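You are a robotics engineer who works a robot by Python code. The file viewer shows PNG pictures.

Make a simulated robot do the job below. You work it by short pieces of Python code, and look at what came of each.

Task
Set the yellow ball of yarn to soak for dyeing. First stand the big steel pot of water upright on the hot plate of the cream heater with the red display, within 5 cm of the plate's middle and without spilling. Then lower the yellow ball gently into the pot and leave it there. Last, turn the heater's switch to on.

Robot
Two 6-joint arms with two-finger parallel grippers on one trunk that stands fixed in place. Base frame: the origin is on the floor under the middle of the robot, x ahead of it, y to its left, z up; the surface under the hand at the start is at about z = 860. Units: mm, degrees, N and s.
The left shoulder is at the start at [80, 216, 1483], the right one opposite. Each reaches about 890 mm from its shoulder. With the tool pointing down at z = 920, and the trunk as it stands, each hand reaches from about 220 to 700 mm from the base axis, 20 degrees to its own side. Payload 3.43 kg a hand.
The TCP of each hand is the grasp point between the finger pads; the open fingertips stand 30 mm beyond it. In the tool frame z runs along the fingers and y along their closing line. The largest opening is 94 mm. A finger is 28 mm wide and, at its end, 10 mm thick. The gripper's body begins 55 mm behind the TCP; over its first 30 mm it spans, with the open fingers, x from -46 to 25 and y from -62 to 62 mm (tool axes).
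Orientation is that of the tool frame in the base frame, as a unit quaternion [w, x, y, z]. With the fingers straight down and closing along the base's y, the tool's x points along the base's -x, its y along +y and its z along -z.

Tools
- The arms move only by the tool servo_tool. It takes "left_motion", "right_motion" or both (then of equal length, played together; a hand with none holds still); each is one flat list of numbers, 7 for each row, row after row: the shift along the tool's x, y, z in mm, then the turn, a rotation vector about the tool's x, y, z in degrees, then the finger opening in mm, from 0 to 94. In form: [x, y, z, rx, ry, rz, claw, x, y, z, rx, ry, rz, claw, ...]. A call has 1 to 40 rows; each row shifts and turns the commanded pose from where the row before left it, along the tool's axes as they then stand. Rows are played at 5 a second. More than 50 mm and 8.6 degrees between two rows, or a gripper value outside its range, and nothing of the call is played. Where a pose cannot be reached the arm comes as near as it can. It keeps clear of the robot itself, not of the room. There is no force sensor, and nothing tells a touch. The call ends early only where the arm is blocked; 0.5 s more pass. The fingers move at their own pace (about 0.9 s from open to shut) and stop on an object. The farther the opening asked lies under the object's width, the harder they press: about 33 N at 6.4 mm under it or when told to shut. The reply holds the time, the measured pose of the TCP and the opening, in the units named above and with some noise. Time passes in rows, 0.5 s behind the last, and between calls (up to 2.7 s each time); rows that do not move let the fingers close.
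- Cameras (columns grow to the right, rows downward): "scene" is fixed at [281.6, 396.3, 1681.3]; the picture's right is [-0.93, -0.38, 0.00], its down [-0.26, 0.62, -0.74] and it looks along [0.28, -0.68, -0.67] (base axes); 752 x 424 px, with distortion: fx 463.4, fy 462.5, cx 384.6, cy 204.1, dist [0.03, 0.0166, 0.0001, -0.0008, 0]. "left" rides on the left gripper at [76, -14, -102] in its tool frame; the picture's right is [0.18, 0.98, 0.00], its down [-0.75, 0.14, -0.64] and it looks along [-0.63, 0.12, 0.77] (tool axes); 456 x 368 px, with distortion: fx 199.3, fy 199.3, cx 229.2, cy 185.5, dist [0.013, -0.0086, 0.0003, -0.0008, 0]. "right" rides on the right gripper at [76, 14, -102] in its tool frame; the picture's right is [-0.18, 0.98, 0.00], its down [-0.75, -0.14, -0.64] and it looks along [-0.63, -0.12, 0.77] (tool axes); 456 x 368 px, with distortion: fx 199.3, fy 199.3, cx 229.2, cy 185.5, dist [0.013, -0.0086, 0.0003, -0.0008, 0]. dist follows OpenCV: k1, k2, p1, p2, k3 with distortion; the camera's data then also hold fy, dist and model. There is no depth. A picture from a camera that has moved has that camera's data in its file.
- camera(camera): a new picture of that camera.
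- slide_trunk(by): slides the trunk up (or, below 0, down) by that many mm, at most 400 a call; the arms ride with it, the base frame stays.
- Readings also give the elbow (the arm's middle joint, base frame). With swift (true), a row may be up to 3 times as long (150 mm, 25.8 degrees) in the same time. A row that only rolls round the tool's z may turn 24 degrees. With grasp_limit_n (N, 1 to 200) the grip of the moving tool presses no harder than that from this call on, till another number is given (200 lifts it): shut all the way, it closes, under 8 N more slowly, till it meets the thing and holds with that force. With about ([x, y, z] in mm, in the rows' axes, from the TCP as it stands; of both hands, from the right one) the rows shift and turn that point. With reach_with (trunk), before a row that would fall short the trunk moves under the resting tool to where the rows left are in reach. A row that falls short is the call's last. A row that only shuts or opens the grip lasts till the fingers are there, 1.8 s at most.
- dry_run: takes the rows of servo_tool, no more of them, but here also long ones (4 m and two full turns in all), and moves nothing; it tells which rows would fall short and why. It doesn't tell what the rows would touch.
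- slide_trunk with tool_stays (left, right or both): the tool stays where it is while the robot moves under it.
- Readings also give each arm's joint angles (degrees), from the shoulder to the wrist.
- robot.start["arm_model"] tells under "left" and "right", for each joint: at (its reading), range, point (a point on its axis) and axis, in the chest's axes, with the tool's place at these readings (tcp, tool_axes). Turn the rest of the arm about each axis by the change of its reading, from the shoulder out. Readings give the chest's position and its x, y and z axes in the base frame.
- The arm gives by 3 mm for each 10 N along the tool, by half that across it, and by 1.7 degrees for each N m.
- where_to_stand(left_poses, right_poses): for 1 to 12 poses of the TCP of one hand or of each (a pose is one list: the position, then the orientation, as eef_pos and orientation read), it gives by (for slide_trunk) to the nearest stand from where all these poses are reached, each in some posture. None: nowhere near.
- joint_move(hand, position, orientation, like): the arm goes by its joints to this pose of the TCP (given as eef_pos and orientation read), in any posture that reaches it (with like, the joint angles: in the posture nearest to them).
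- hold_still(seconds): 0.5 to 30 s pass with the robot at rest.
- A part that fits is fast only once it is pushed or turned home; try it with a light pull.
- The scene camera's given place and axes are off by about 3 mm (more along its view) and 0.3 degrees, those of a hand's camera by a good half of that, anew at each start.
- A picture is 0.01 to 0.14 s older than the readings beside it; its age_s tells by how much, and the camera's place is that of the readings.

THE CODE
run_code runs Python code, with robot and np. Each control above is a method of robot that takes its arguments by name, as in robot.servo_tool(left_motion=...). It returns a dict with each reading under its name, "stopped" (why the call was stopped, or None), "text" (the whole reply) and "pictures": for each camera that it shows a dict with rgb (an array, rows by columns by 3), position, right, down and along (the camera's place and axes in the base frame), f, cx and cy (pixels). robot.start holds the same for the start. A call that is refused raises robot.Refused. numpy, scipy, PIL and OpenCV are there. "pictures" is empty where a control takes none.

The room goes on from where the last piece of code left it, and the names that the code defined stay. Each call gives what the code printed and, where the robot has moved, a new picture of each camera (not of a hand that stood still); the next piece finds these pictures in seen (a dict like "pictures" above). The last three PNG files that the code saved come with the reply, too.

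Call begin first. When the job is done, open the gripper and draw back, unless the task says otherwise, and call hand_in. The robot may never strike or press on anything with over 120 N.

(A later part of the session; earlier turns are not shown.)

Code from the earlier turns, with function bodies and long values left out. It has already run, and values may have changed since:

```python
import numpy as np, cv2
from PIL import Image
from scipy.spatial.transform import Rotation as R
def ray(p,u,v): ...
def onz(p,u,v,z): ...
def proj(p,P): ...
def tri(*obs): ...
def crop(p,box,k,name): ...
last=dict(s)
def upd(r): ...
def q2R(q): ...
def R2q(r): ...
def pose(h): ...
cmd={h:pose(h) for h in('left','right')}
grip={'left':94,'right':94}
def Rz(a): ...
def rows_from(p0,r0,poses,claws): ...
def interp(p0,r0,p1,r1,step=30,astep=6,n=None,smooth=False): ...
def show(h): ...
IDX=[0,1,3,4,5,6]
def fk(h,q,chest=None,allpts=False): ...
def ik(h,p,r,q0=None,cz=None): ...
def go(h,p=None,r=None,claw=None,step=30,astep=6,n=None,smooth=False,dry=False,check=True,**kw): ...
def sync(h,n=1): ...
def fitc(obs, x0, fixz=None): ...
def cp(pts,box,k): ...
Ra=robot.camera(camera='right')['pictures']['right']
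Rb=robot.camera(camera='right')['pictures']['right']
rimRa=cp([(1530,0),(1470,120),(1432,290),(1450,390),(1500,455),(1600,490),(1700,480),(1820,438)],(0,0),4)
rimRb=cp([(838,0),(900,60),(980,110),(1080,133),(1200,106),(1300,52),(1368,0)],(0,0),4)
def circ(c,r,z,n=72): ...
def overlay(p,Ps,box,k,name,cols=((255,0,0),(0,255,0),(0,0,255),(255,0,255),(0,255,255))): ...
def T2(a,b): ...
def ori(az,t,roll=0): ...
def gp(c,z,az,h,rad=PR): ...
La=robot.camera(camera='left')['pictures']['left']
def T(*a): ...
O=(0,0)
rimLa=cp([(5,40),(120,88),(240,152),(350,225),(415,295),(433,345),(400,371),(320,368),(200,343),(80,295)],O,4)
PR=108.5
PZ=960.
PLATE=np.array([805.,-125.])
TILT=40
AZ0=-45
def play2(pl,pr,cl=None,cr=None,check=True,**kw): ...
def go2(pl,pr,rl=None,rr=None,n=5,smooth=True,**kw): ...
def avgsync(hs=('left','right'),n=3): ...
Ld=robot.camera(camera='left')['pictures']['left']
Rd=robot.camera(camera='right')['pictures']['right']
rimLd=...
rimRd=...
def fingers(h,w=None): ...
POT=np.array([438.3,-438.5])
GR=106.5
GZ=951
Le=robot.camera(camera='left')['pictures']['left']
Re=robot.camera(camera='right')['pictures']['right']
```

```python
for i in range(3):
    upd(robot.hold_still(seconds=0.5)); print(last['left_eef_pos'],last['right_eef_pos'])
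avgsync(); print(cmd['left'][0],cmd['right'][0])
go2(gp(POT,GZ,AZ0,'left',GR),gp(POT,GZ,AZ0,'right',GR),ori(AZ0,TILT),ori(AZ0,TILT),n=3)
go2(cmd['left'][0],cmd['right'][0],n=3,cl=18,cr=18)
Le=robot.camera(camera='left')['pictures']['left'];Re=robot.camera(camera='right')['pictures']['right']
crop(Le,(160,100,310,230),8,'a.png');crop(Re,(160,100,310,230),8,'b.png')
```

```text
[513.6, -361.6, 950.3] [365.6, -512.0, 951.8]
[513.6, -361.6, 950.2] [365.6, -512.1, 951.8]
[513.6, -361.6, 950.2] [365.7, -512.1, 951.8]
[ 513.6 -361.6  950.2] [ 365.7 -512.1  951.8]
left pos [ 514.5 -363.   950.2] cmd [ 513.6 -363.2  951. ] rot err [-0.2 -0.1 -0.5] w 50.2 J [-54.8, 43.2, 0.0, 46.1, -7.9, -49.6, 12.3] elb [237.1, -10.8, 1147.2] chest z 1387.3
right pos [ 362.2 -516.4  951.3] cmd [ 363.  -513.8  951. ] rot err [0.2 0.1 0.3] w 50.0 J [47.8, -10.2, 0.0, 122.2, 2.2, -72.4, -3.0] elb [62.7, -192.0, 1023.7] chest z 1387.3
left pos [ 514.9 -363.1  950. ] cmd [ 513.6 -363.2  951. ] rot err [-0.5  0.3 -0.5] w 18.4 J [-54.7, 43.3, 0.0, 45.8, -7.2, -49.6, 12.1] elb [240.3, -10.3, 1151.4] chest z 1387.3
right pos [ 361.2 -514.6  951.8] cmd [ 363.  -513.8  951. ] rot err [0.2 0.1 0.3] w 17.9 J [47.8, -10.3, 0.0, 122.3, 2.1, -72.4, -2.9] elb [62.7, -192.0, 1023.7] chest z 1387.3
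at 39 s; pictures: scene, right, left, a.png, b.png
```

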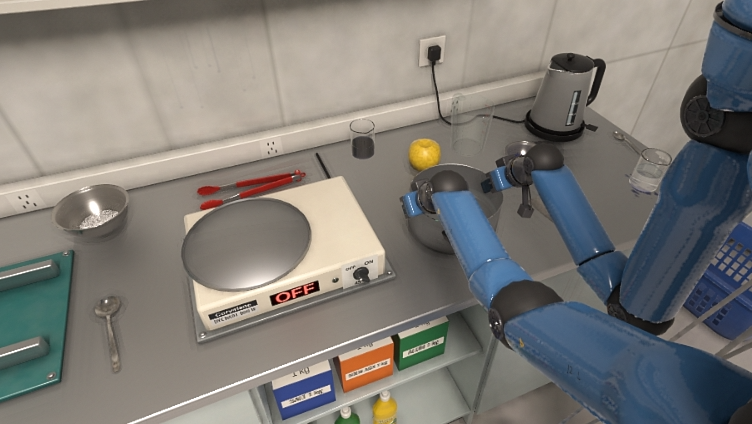

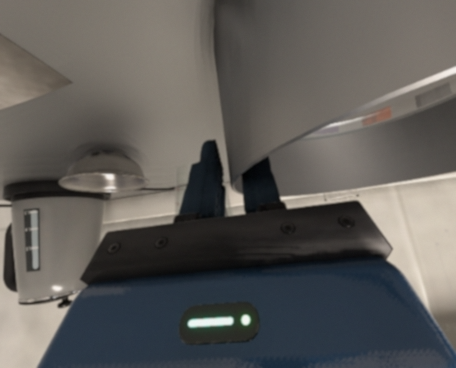

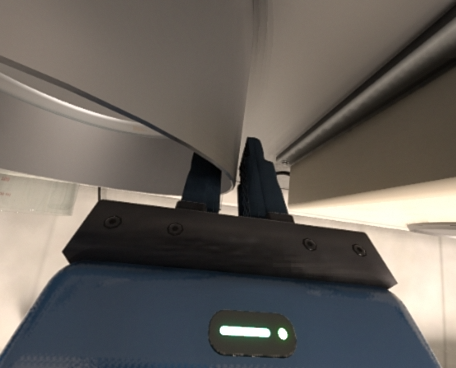

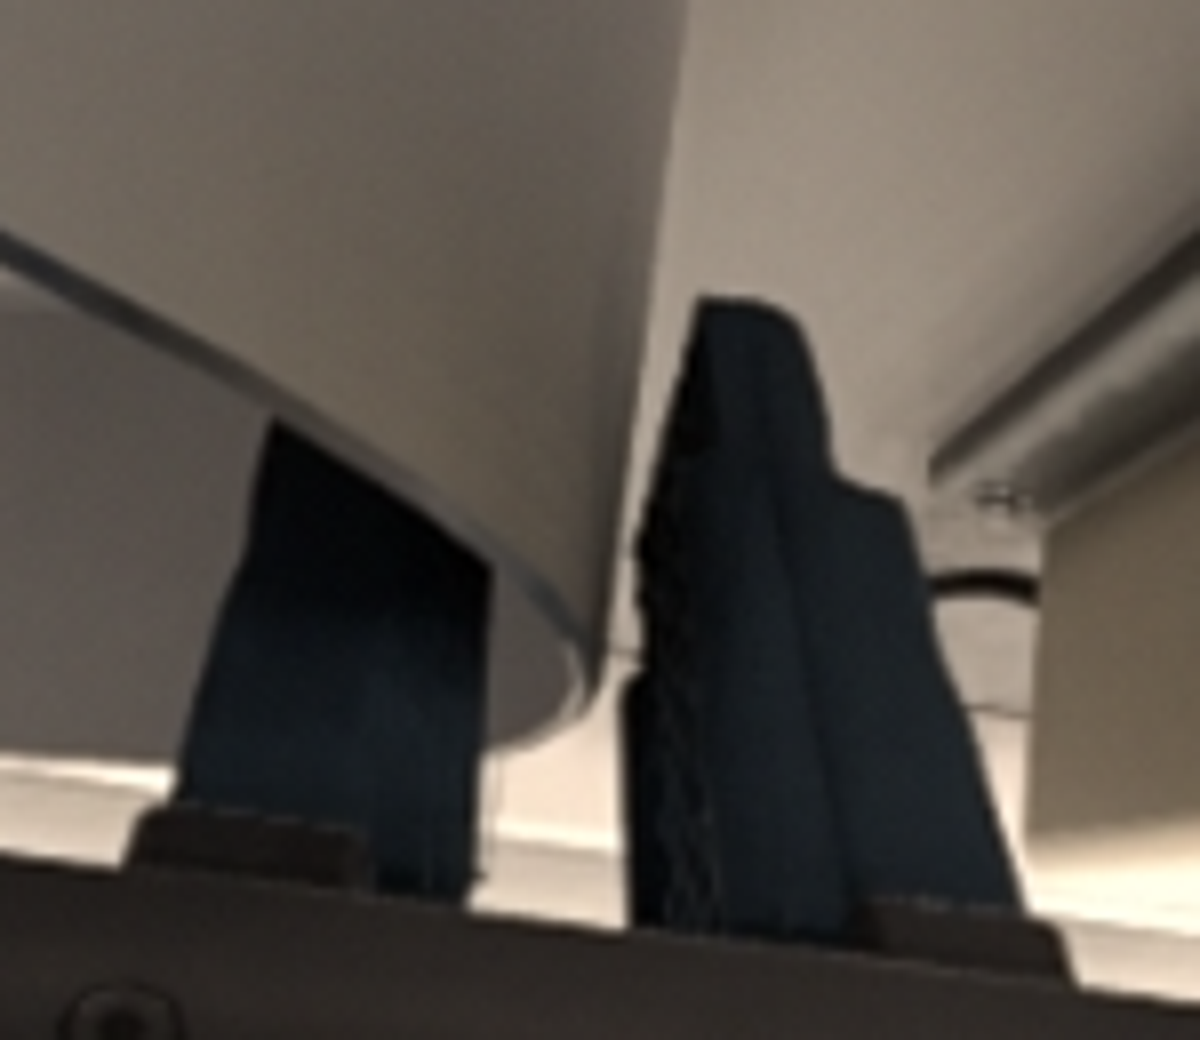

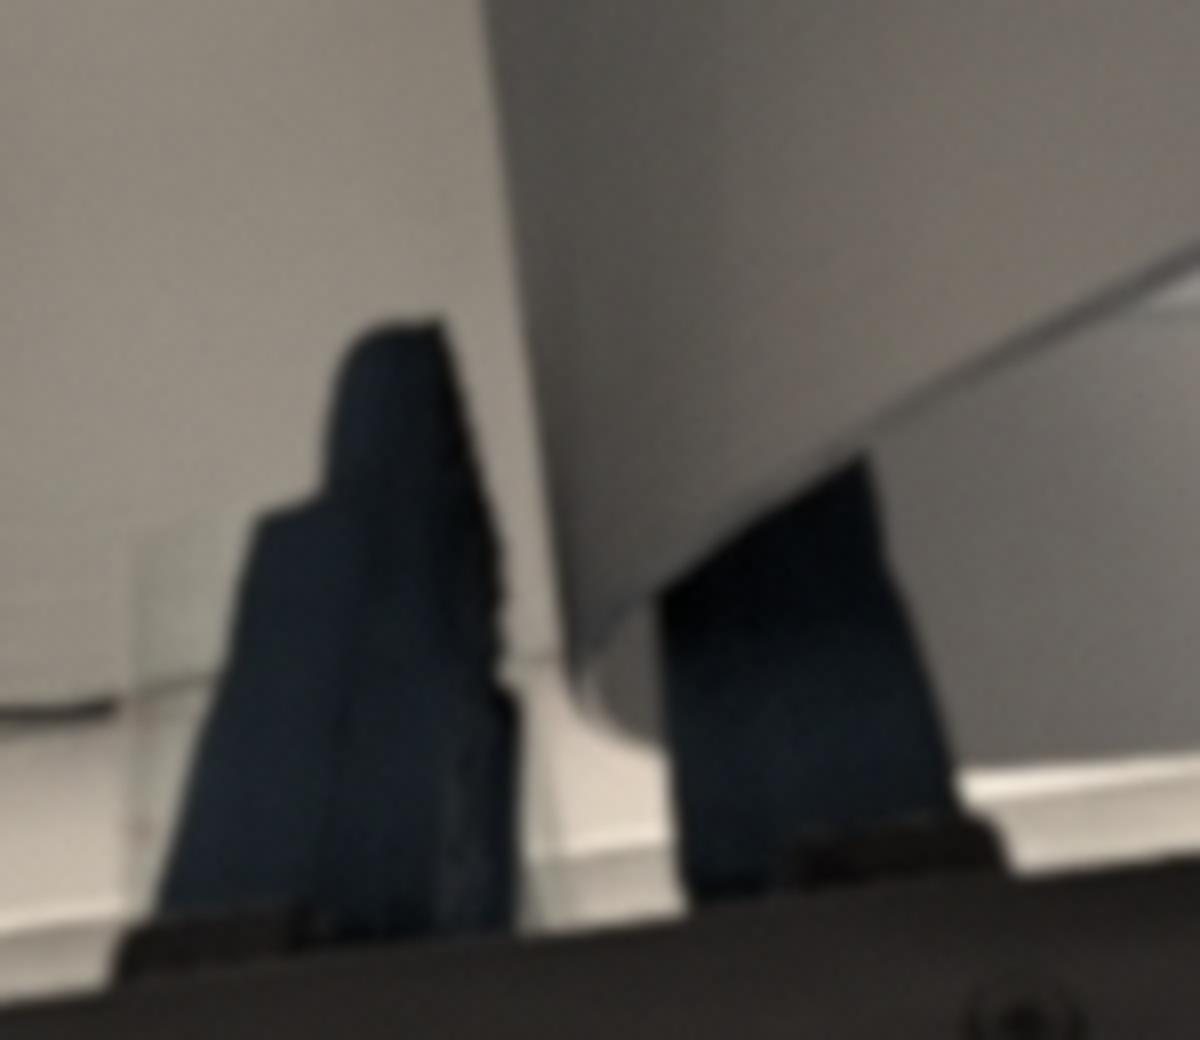

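```python
go2(cmd['left'][0],cmd['right'][0],n=5,cl=0,cr=0)
Lg=robot.camera(camera='left')['pictures']['left'];Rg=robot.camera(camera='right')['pictures']['right']
up=np.array([0,0,1.])
go2(cmd['left'][0]+18*up,cmd['right'][0]+18*up,n=8)
Lh=robot.camera(camera='left')['pictures']['left'];Rh=robot.camera(camera='right')['pictures']['right']
def pair(a,b,name,k=2):
    im=Image.fromarray(np.hstack([a['rgb'][:240],b['rgb'][:240]])); im.resize((im.width*k,im.height*k),Image.BICUBIC).save(name)
pair(Lg,Lh,'a.png');pair(Rg,Rh,'b.png')
```

```text
left pos [ 513.  -365.2  950.9] cmd [ 513.6 -363.2  951. ] rot err [-0.5  0.4 -0.4] w 7.4 J [-54.9, 43.4, 0.0, 45.7, -7.2, -49.6, 12.2] elb [242.7, -12.0, 1151.3] chest z 1387.3
right pos [ 361.9 -514.1  950.7] cmd [ 363.  -513.8  951. ] rot err [0.5 0.1 0.2] w 7.6 J [47.6, -10.3, 0.0, 122.2, 2.2, -72.4, -2.7] elb [62.7, -192.0, 1023.7] chest z 1387.3
left pos [ 514.2 -364.9  963.6] cmd [ 513.6 -363.2  969. ] rot err [-0.   0.6 -0.3] w 7.4 J [-55.0, 42.9, 0.0, 49.3, -7.2, -53.0, 12.1] elb [231.9, -9.2, 1145.7] chest z 1387.6
right pos [ 363.2 -514.9  964.2] cmd [ 363.  -513.8  969. ] rot err [0.9 0.4 0.5] w 7.6 J [47.7, -9.5, 0.0, 124.2, 2.4, -75.5, -2.9] elb [64.8, -197.8, 1023.9] chest z 1387.6
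at 42 s; pictures: scene, right, left, a.png, b.png
```

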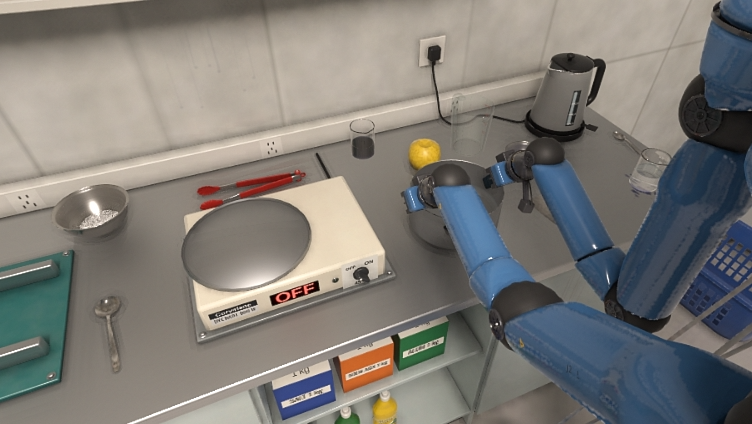

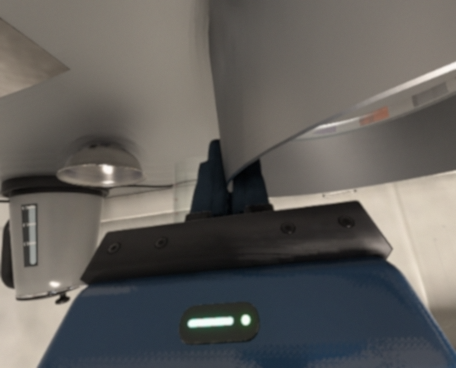

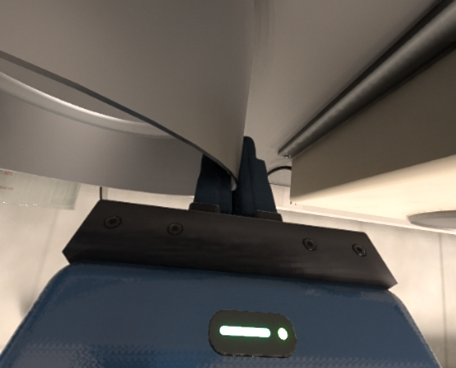

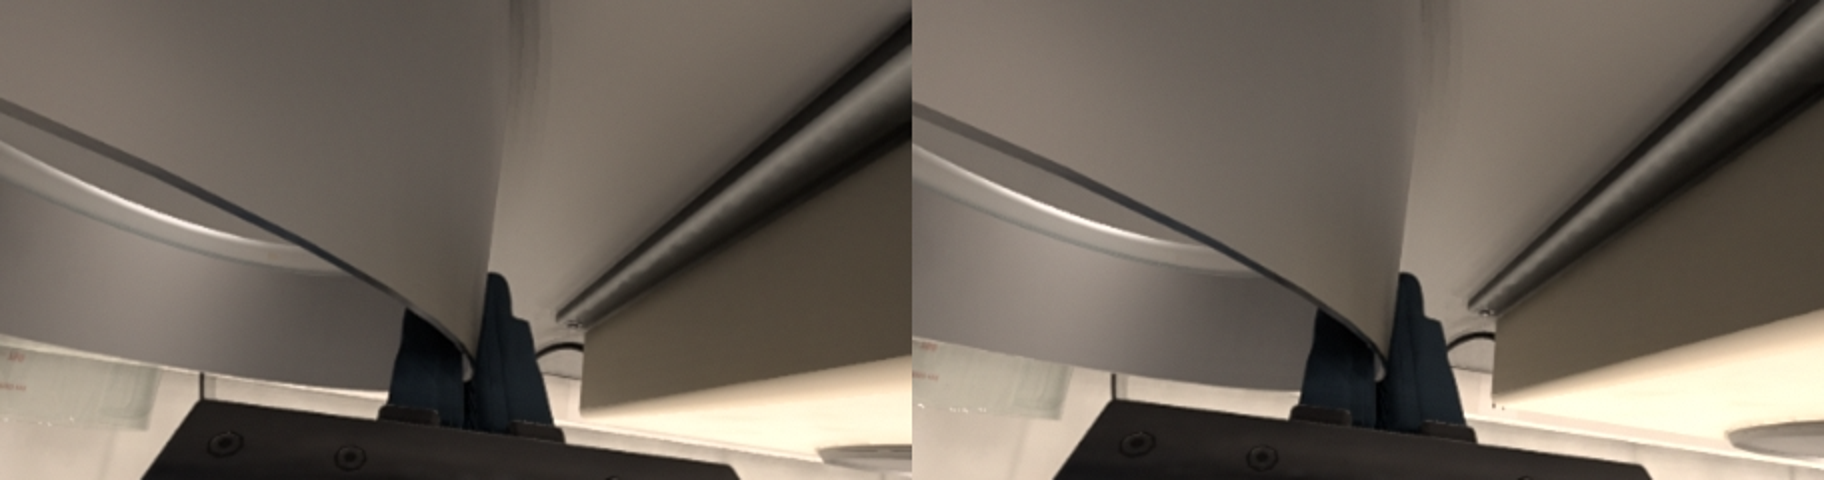

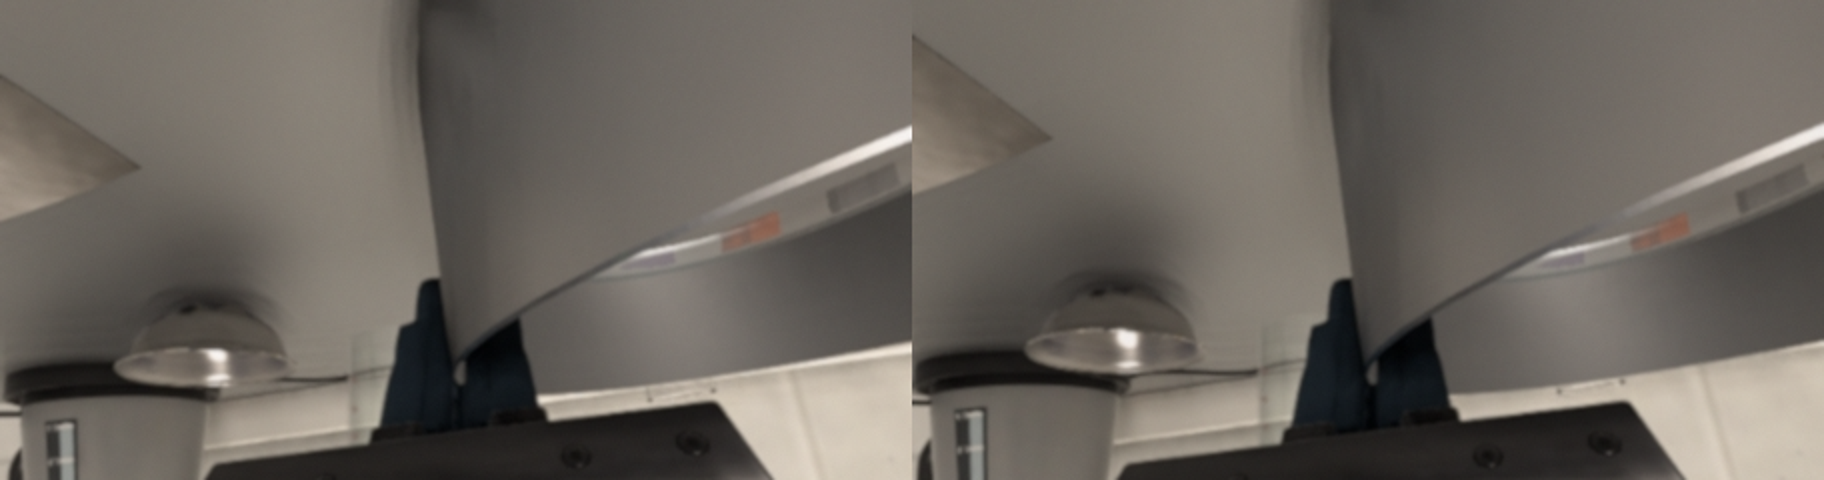

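```python
CZ=1084
go2(gp(POT,CZ,AZ0,'left',GR),gp(POT,CZ,AZ0,'right',GR),n=18)
Li=robot.camera(camera='left')['pictures']['left'];Ri=robot.camera(camera='right')['pictures']['right']
pair(Lh,Li,'a.png');pair(Rh,Ri,'b.png')
AZ1=-8
def carry(c0,a0,c1,a1,z,n):
    ts=np.arange(1,n+1)/n; ts=0.5-0.5*np.cos(np.pi*ts)
    out={h:[(gp(c0+(c1-c0)*t,z,a0+(a1-a0)*t,h,GR),ori(a0+(a1-a0)*t,TILT)) for t in ts] for h in('left','right')}
    return out['left'],out['right']
pl,pr=carry(POT,AZ0,PLATE,AZ1,CZ,40)
print(robot.dry_run(left_motion=rows_from(*cmd['left'],pl,[0]*40),right_motion=rows_from(*cmd['right'],pr,[0]*40))['text'])
ql=last['left_joint angles'];qr=last['right_joint angles']
for i in range(3,40,4):
    ql,el=ik('left',*pl[i],q0=ql);qr,er=ik('right',*pr[i],q0=qr)
    A=fk('left',ql,allpts=True)[2];B=fk('right',qr,allpts=True)[2]
    def seg(P): return np.vstack([np.linspace(P[a],P[b],10) for a,b in((1,3),(3,4),(4,5))])
    d=np.linalg.norm(seg(A)[:,None]-seg(B)[None],axis=2).min()
    print(i,ql[IDX],round(el,1),qr[IDX],round(er,1),'arm gap',round(d))
print(ik('left',gp(PLATE,1040,AZ1,'left',GR),ori(AZ1,TILT),q0=ql))
```

```text
left pos [ 514.3 -365.6 1076.9] cmd [ 513.6 -363.2 1084. ] rot err [-0.3  0.6 -0.2] w 7.4 J [-54.9, 45.1, 0.0, 65.7, -5.8, -71.4, 9.7] elb [239.7, -16.3, 1158.0] chest z 1387.6
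right pos [ 364.8 -515.5 1078.2] cmd [ 363.  -513.8 1084. ] rot err [0.6 0.4 0.5] w 7.6 J [47.5, 0.9, 0.0, 137.5, 2.1, -99.1, -1.9] elb [110.1, -245.5, 1026.0] chest z 1387.6
every row is in reach
3 [-54.1  44.6  67.5  -6.7 -72.7   9.7] 0.0 [ 45.3   1.  137.9   0.8 -98.9  -0.8] 0.0 arm gap 213
7 [-51.4  43.5  69.5  -6.7 -73.6   9.5] 0.0 [ 39.6   2.3 136.3  -1.2 -98.6   1.2] 0.0 arm gap 213
11 [-47.2  42.5  71.4  -6.5 -74.5   9.3] 0.0 [ 31.6   5.  132.9  -3.7 -98.1   3.9] 0.0 arm gap 213
15 [-41.9  42.2  72.   -6.4 -74.7   9.1] 0.0 [ 22.9   9.5 126.9  -6.  -96.7   6.4] 0.0 arm gap 213
19 [-36.1  43.2  70.2  -6.4 -73.9   9.1] 0.0 [ 15.2  15.6 118.1  -7.3 -94.2   8.2] 0.0 arm gap 213
23 [-30.5  45.5  65.8  -6.6 -71.8   9.5] 0.0 [  9.   22.5 107.   -7.5 -90.2   9. ] 0.0 arm gap 213
27 [-25.8  48.9  59.2  -7.  -68.7  10.4] 0.0 [  4.6  29.7  94.9  -7.1 -85.1   9.1] 0.0 arm gap 213
31 [-22.3  52.8  51.6  -7.6 -65.1  11.6] 0.0 [  1.7  36.1  83.3  -6.4 -79.9   8.7] 0.0 arm gap 213
35 [-20.2  56.1  44.9  -8.2 -61.8  12.6] 0.0 [  0.1  40.9  74.5  -5.8 -75.8   8.2] 0.0 arm gap 213
39 [-19.5  57.5  42.   -8.5 -60.4  13.1] 0.0 [ -0.5  42.7  71.2  -5.6 -74.2   8. ] 0.0 arm gap 213
(array([-19.5,  57.9,   0. ,  33.5,  -9.4, -52.3,  14.6]), 1.3920015596296183e-13)
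at 46 s; pictures: scene, right, left, a.png, b.png
```

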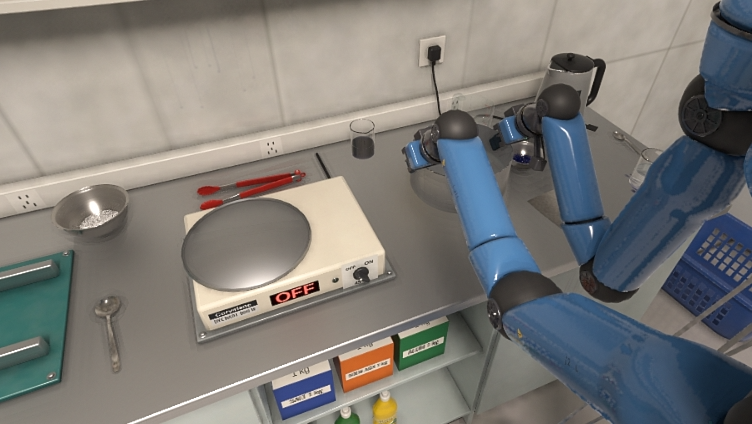

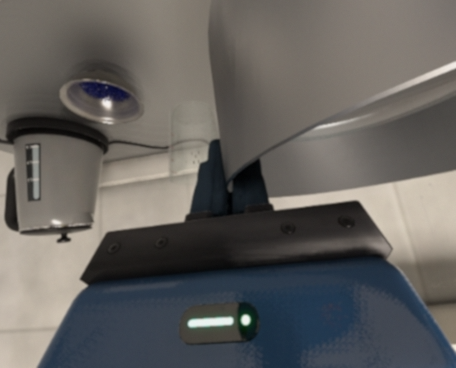

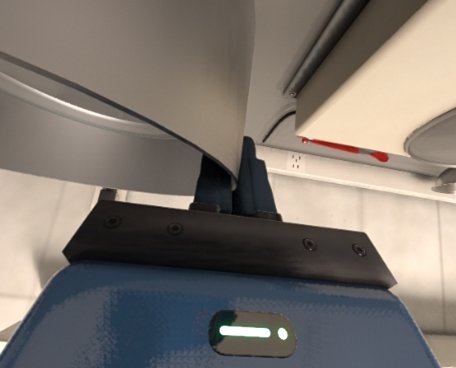

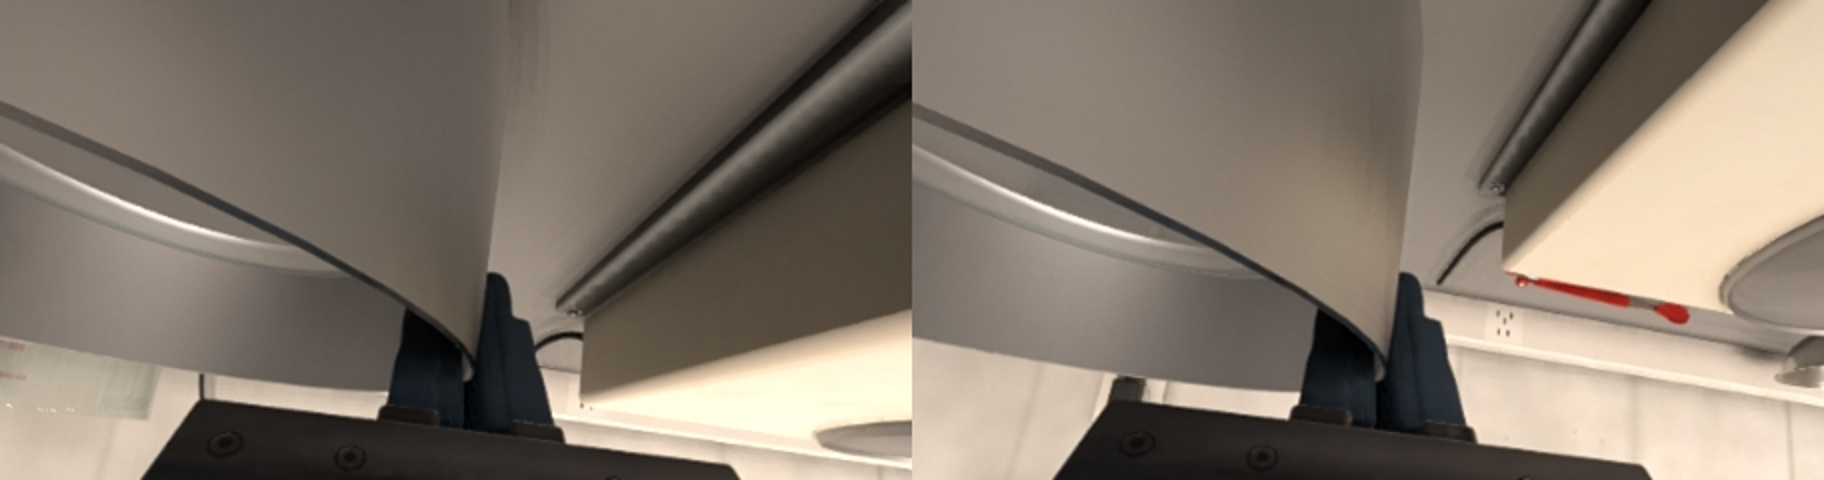

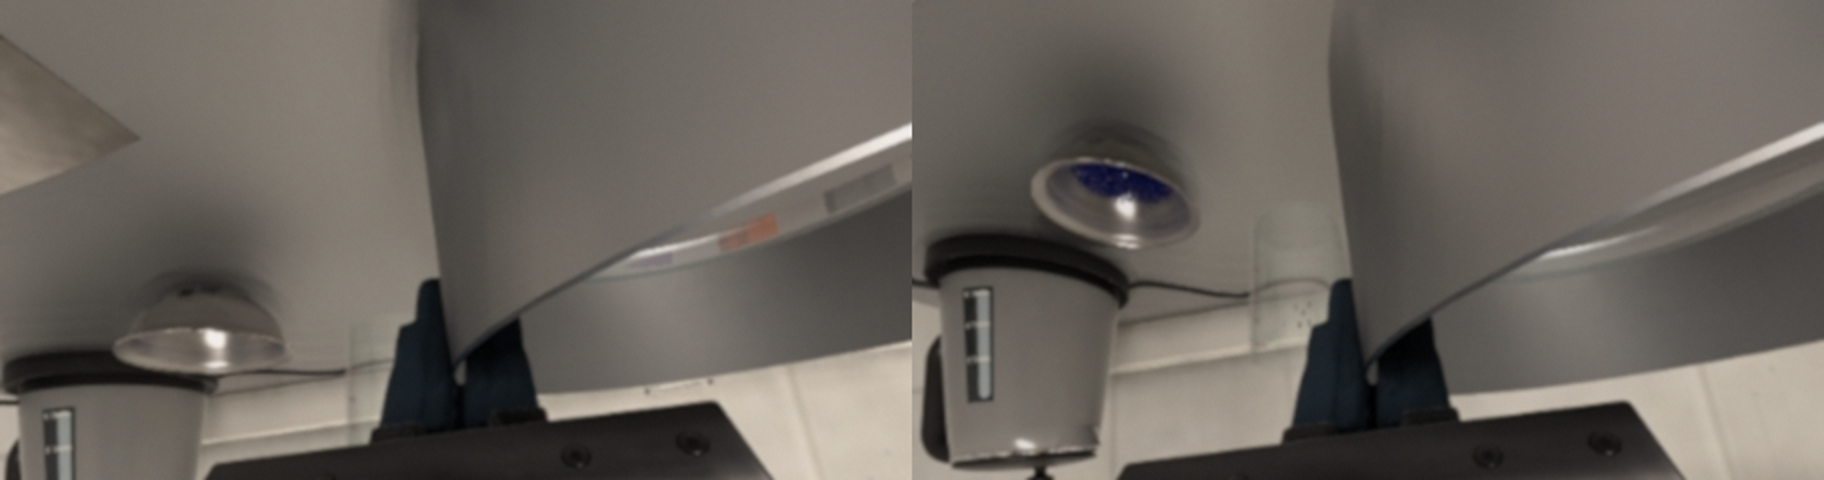

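```python
play2(pl,pr)
Lj=robot.camera(camera='left')['pictures']['left'];Rj=robot.camera(camera='right')['pictures']['right']
Sj=robot.camera(camera='scene')['pictures']['scene']
overlay(Lj,[circ(PLATE,134,953,120),circ(PLATE,109,986,120)],(0,0,456,230),3,'a.png');overlay(Rj,[circ(PLATE,134,953,120),circ(PLATE,109,986,120)],(0,0,456,230),3,'b.png')
crop(Sj,(130,100,410,350),5,'c.png')
```

```text
left pos [ 824.7  -21.9 1073.6] cmd [ 819.8  -19.5 1084. ] rot err [-0.7  0.8 -1.3] w 7.4 J [-19.2, 58.8, 0.0, 38.3, -6.6, -58.1, 11.7] elb [391.5, 108.0, 1233.6] chest z 1386.6
right pos [ 791.1 -230.3 1074.4] cmd [ 790.2 -230.5 1084. ] rot err [ 0.3  1.  -0.7] w 7.6 J [-0.5, 42.7, 0.0, 70.2, -5.8, -74.2, 8.7] elb [352.1, -212.2, 1146.7] chest z 1386.6
at 55 s; pictures: scene, right, left, a.png, b.png, c.png
```

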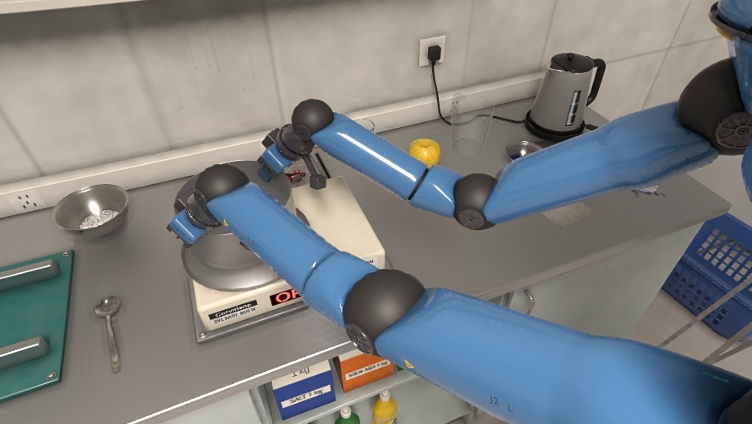

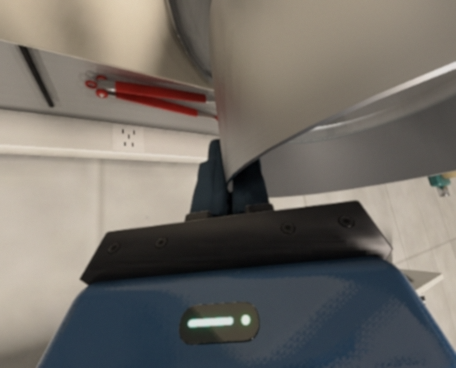

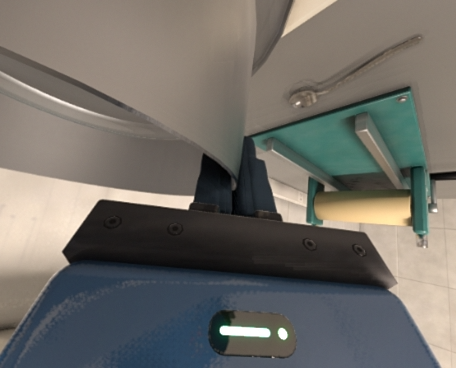

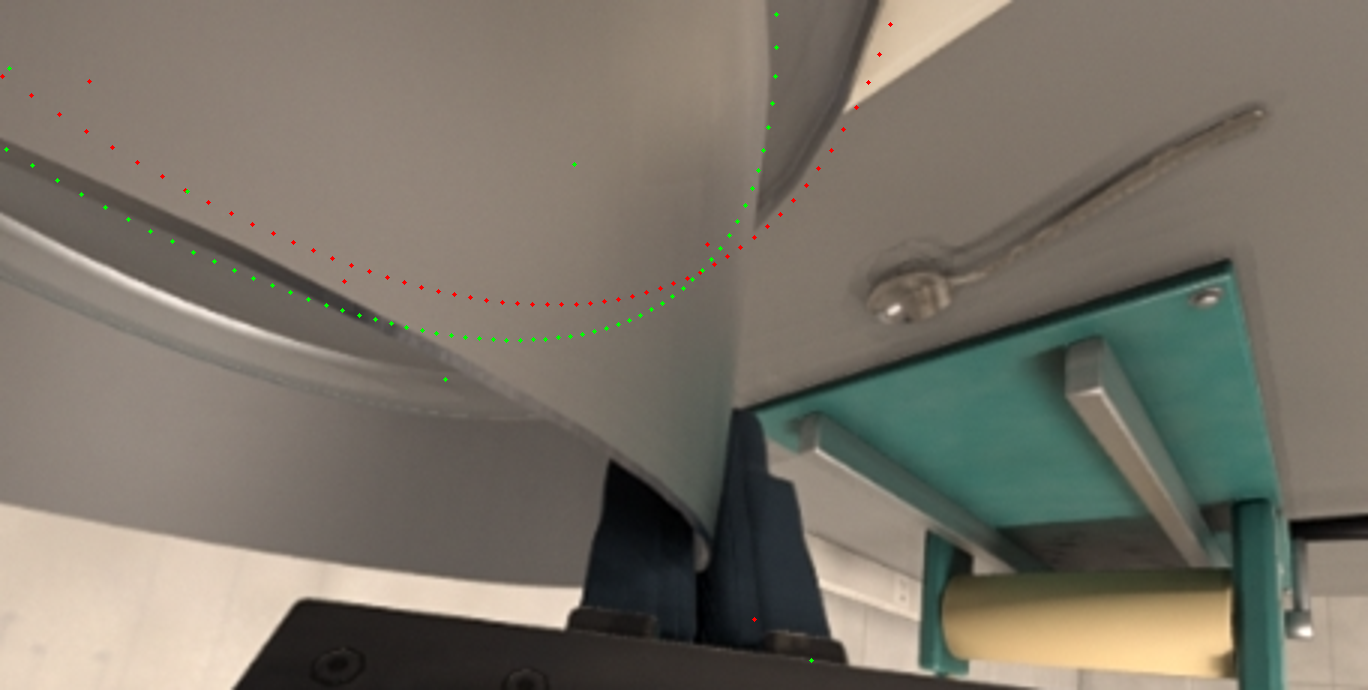

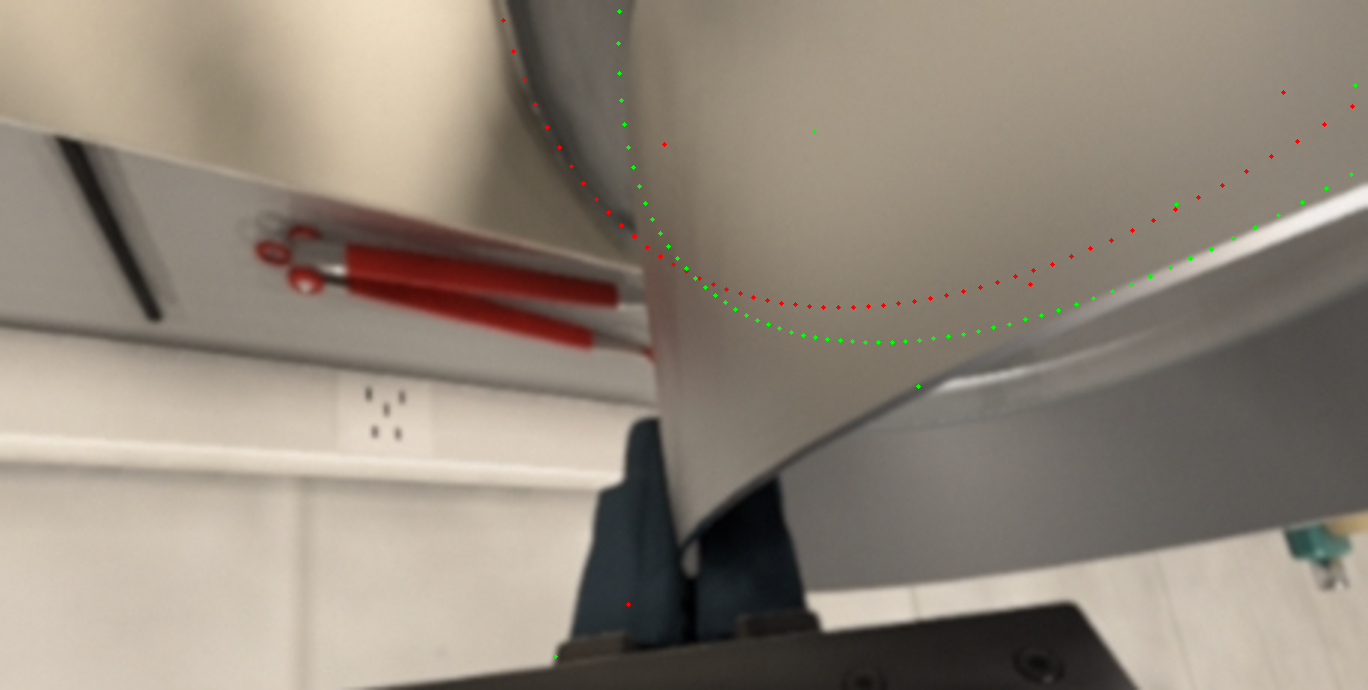

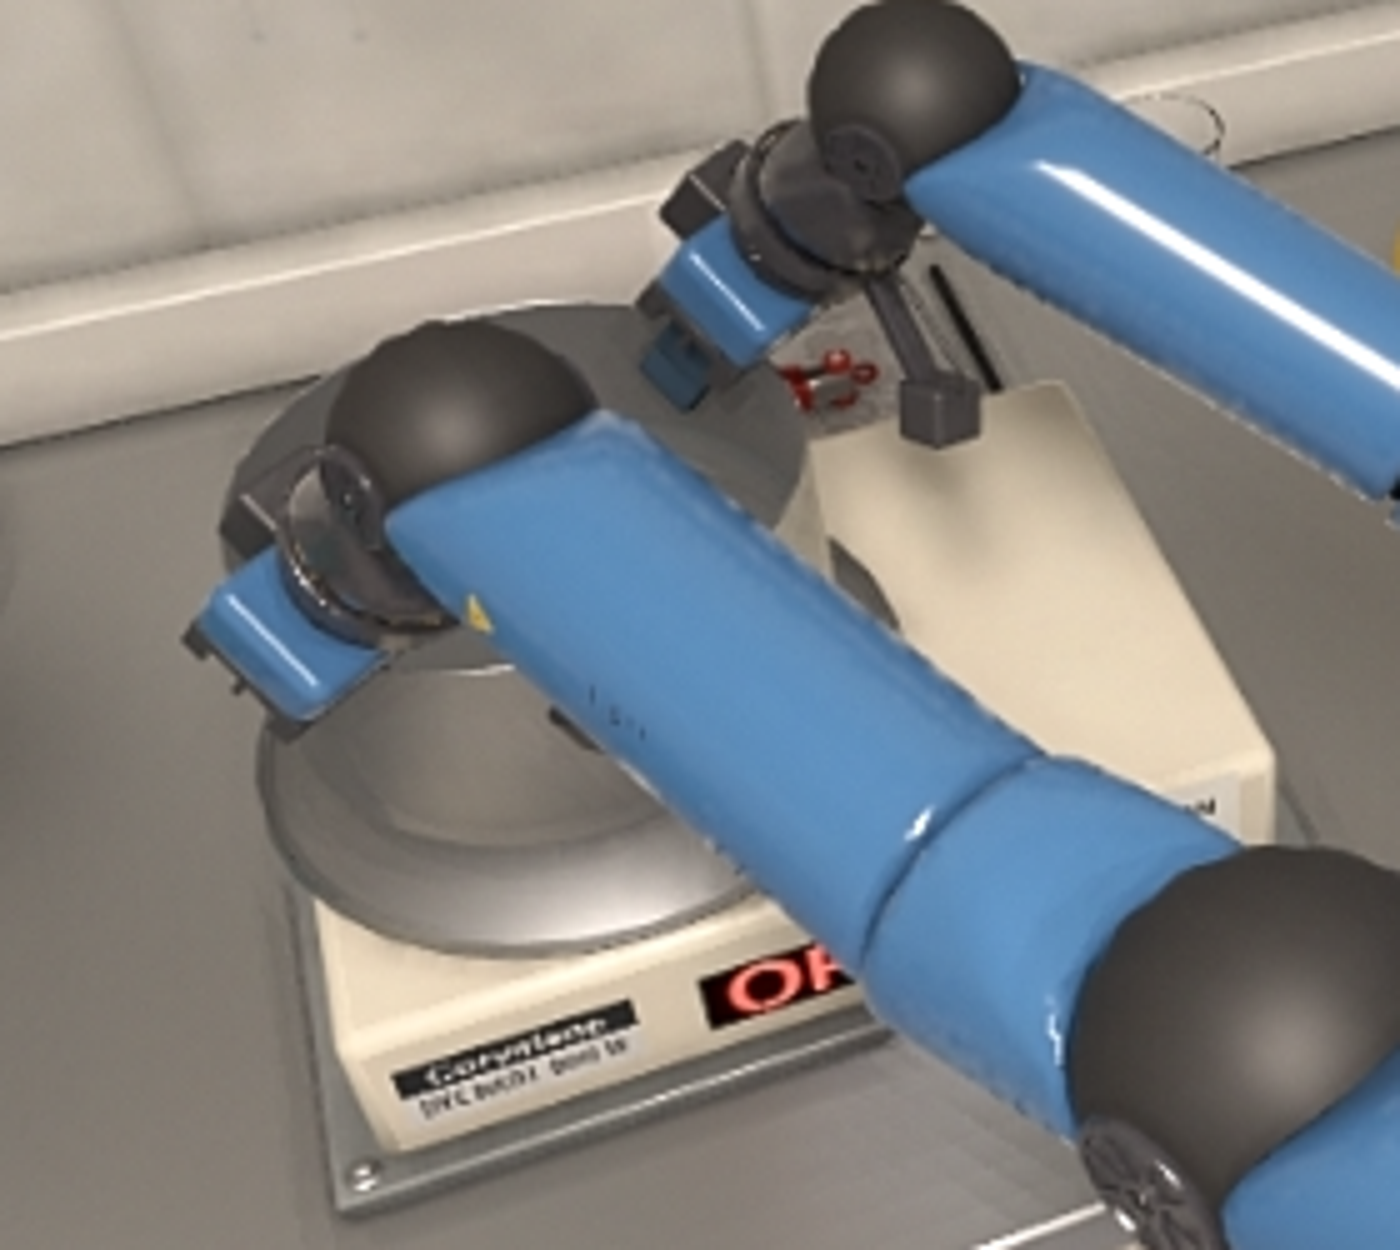

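```python
PC=PLATE+np.array([-3.,0])
def lower(z,n):
    pl=interp(*cmd['left'],gp(PC,z,AZ1,'left',GR),cmd['left'][1],n=n,smooth=True)
    pr=interp(*cmd['right'],gp(PC,z,AZ1,'right',GR),cmd['right'][1],n=n,smooth=True)
    import io,contextlib
    with contextlib.redirect_stdout(io.StringIO()): play2(pl,pr)
    print(z,last['left_eef_pos'],last['right_eef_pos'],'fk',fk('left',last['left_joint angles'])[0][2].round(1),fk('right',last['right_joint angles'])[0][2].round(1),last['left_width'],last['right_width'])
lower(1064,8)
for z in (1060,1056,1052,1048):
    lower(z,3)
```

```text
1064 [820.9, -20.6, 1053.8] [787.2, -230.2, 1054.3] fk 1055.8 1057.2 7.4 7.6
1060 [820.0, -20.4, 1052.1] [787.7, -229.8, 1051.1] fk 1052.5 1053.7 7.4 7.6
1056 [819.7, -21.3, 1046.9] [787.8, -230.7, 1046.8] fk 1049.3 1048.9 7.4 7.6
1052 [820.4, -22.3, 1045.2] [786.6, -230.4, 1044.4] fk 1047.5 1047.9 7.4 7.6
1048 [820.2, -22.3, 1045.2] [786.5, -230.4, 1044.2] fk 1046.8 1046.0 7.4 7.7
at 60 s; pictures: scene, right, left
```

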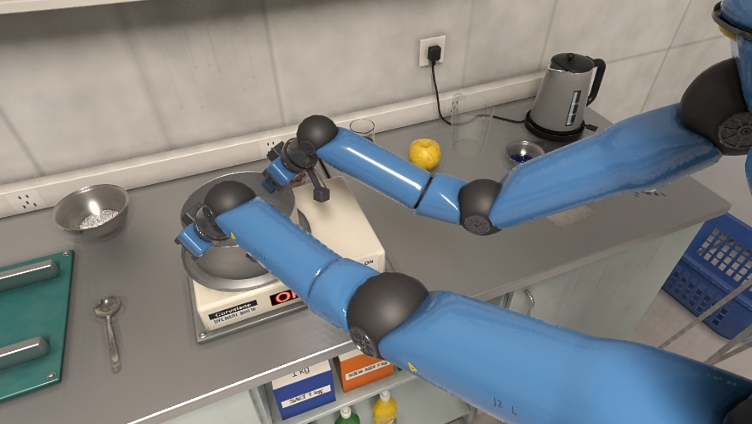

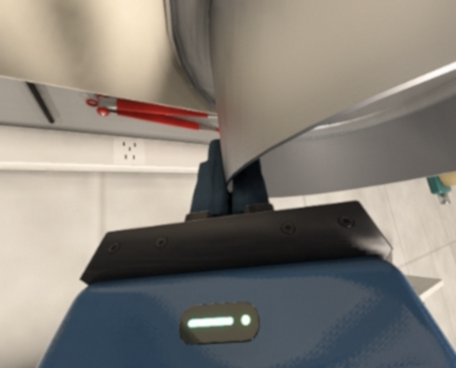

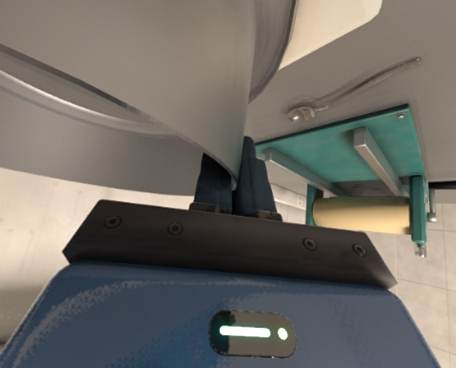

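```python
lower(1045.5,3)
go2(cmd['left'][0],cmd['right'][0],n=3,cl=14,cr=14)
go2(cmd['left'][0],cmd['right'][0],n=3,cl=44,cr=44)
go2(cmd['left'][0]+85*up,cmd['right'][0]+85*up,n=8)
Lk=robot.camera(camera='left')['pictures']['left'];Rk=robot.camera(camera='right')['pictures']['right']
overlay(Lk,[circ(PLATE,134,953,120),circ(PLATE,108.5,1054,120)],(0,0,456,230),3,'a.png');overlay(Rk,[circ(PLATE,134,953,120),circ(PLATE,108.5,1054,120)],(0,0,456,230),3,'b.png')
```

```text
1045.5 [819.9, -22.2, 1045.2] [786.2, -230.3, 1044.2] fk 1044.3 1044.4 7.4 7.6
left pos [ 820.1  -21.2 1042.4] cmd [ 816.8  -19.5 1045.5] rot err [-0.4 -0.1 -0.2] w 13.5 J [-19.6, 58.1, 0.0, 33.4, -8.8, -52.2, 14.5] elb [388.7, 106.4, 1228.5] chest z 1386.4
right pos [ 785.6 -230.5 1044.6] cmd [ 787.2 -230.5 1045.5] rot err [0.4 0.5 0.4] w 13.5 J [-0.2, 40.4, 0.0, 68.3, -5.0, -69.5, 7.8] elb [344.7, -213.3, 1137.5] chest z 1386.4
left pos [ 820.4  -20.9 1042.6] cmd [ 816.8  -19.5 1045.5] rot err [-0.5 -0.1 -0.3] w 43.6 J [-19.6, 58.3, 0.0, 33.2, -8.8, -52.2, 14.4] elb [388.8, 106.6, 1230.8] chest z 1386.4
right pos [ 785.1 -230.9 1045. ] cmd [ 787.2 -230.5 1045.5] rot err [0.4 0.5 0.4] w 43.6 J [-0.1, 40.4, 0.0, 68.5, -5.0, -69.7, 7.8] elb [344.4, -216.8, 1134.2] chest z 1386.4
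left pos [ 820.6  -17.7 1126.3] cmd [ 816.8  -19.5 1130.5] rot err [-0.5 -0.1 -0.3] w 43.6 J [-19.3, 59.1, 0.0, 46.9, -7.4, -66.5, 11.8] elb [389.8, 109.1, 1235.7] chest z 1386.4
right pos [ 784.6 -231.5 1130.7] cmd [ 787.2 -230.5 1130.5] rot err [0.4 0.5 0.4] w 43.6 J [-0.1, 45.2, 0.0, 75.5, -4.6, -81.5, 6.7] elb [364.0, -216.8, 1159.5] chest z 1386.4
at 66 s; pictures: scene, right, left, a.png, b.png
```

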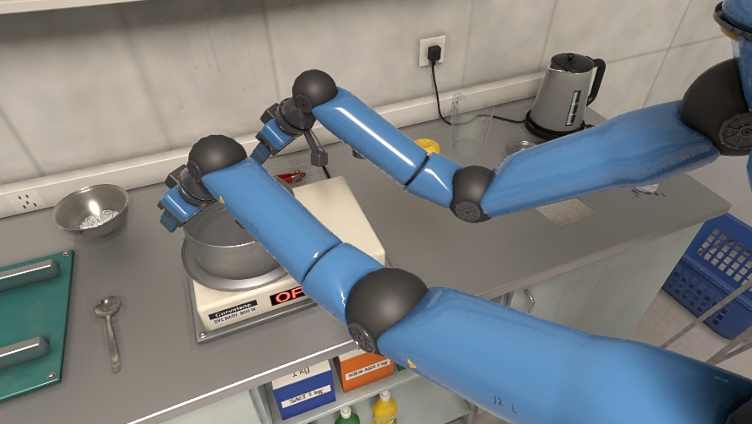

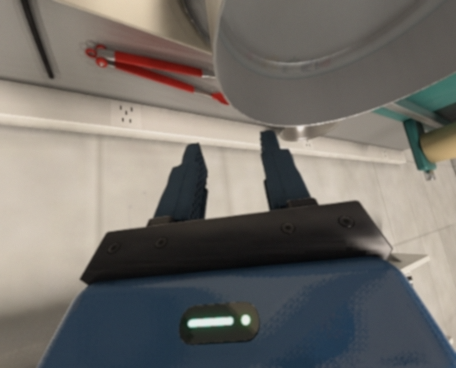

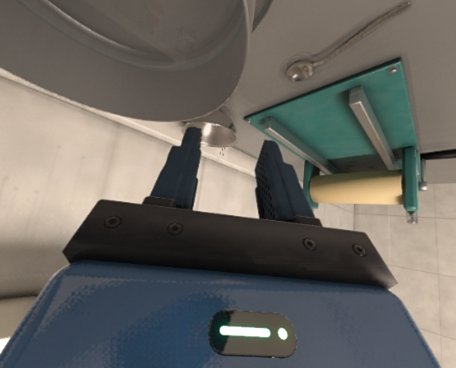

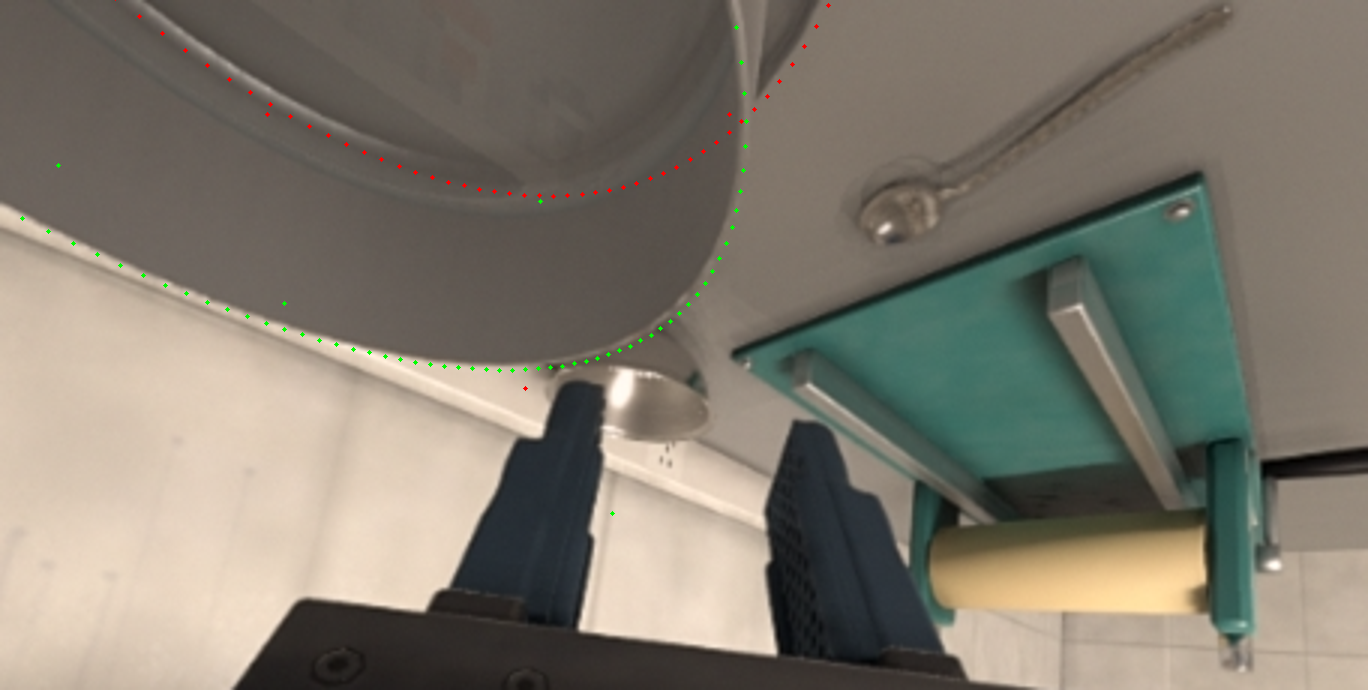

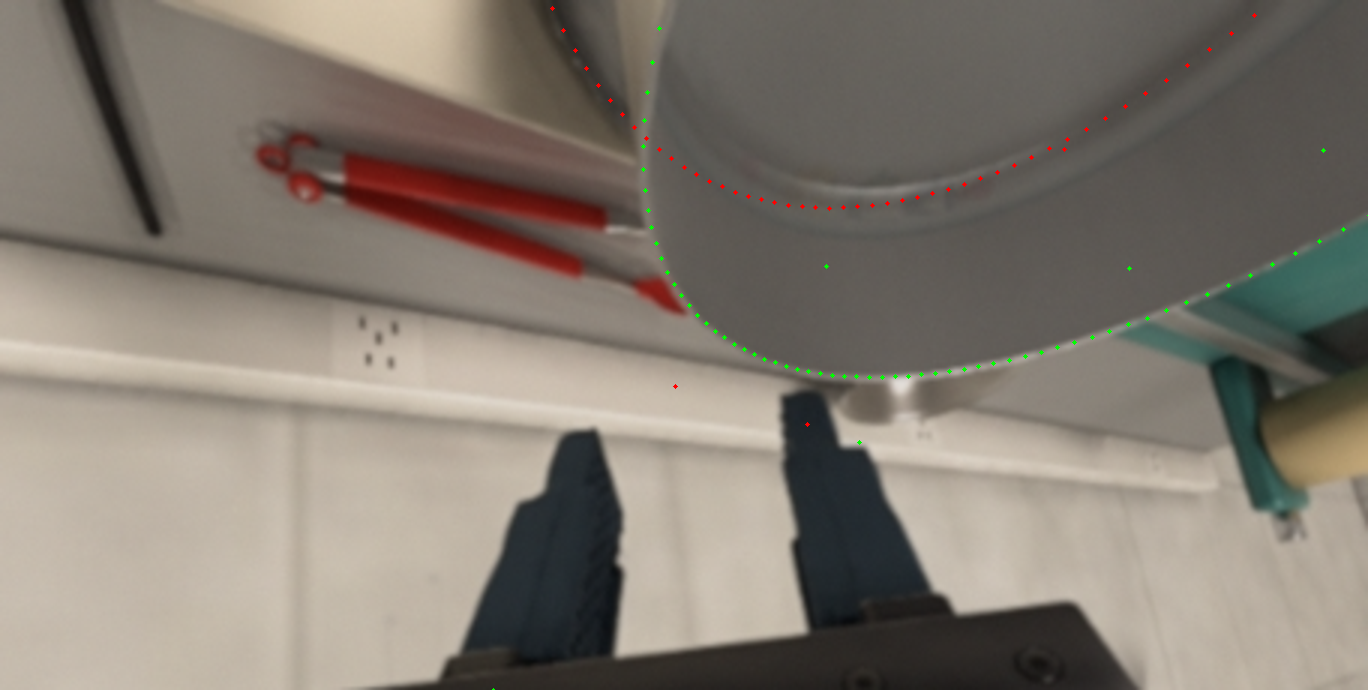

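```python
sync('left');sync('right')
go('left',[720,100,1150],ori(-5,40))
go('left',[560,450,1150],ori(25,40),step=40)
go('right',[680,-400,1150],ori(-25,35),claw=94)
BALL=np.array([577.,-626.,902.])
go('right',[590,-600,1090],ori(-40,20),claw=94)
Rm=robot.camera(camera='right')['pictures']['right'];Sm=robot.camera(camera='scene')['pictures']['scene']
crop(Rm,(0,0,456,230),4,'a.png');crop(Sm,(150,80,560,350),4,'b.png')
```

```text
left pos [ 719.4   97.1 1152. ] cmd [ 720.  100. 1150.] rot err [0.3 0.2 0.1] w 43.6 J [-11.9, 38.9, 0.0, 92.1, -4.8, -91.5, 5.1] elb [330.2, 163.0, 1130.1] chest z 1386.4
left pos [ 560.3  449.  1151.4] cmd [ 560.  450. 1150.] rot err [ 0.1  0.3 -0.2] w 43.6 J [26.2, 24.8, 0.0, 119.2, 0.8, -104.2, -1.0] elb [246.9, 298.4, 1074.0] chest z 1386.4
right pos [ 680.4 -399.4 1148. ] cmd [ 680. -400. 1150.] rot err [ 0.1 -0.3 -0.1] w 94.2 J [15.1, 38.4, 0.0, 94.8, -5.7, -98.3, 7.5] elb [324.1, -281.2, 1126.6] chest z 1386.4
right pos [ 589.5 -597.7 1089.7] cmd [ 590. -600. 1090.] rot err [-0.1 -0.4 -0. ] w 94.2 J [36.6, 43.0, 0.0, 78.4, -1.0, -101.0, 3.1] elb [300.6, -379.6, 1147.3] chest z 1386.4
at 74 s; pictures: scene, right, left, a.png, b.png
```

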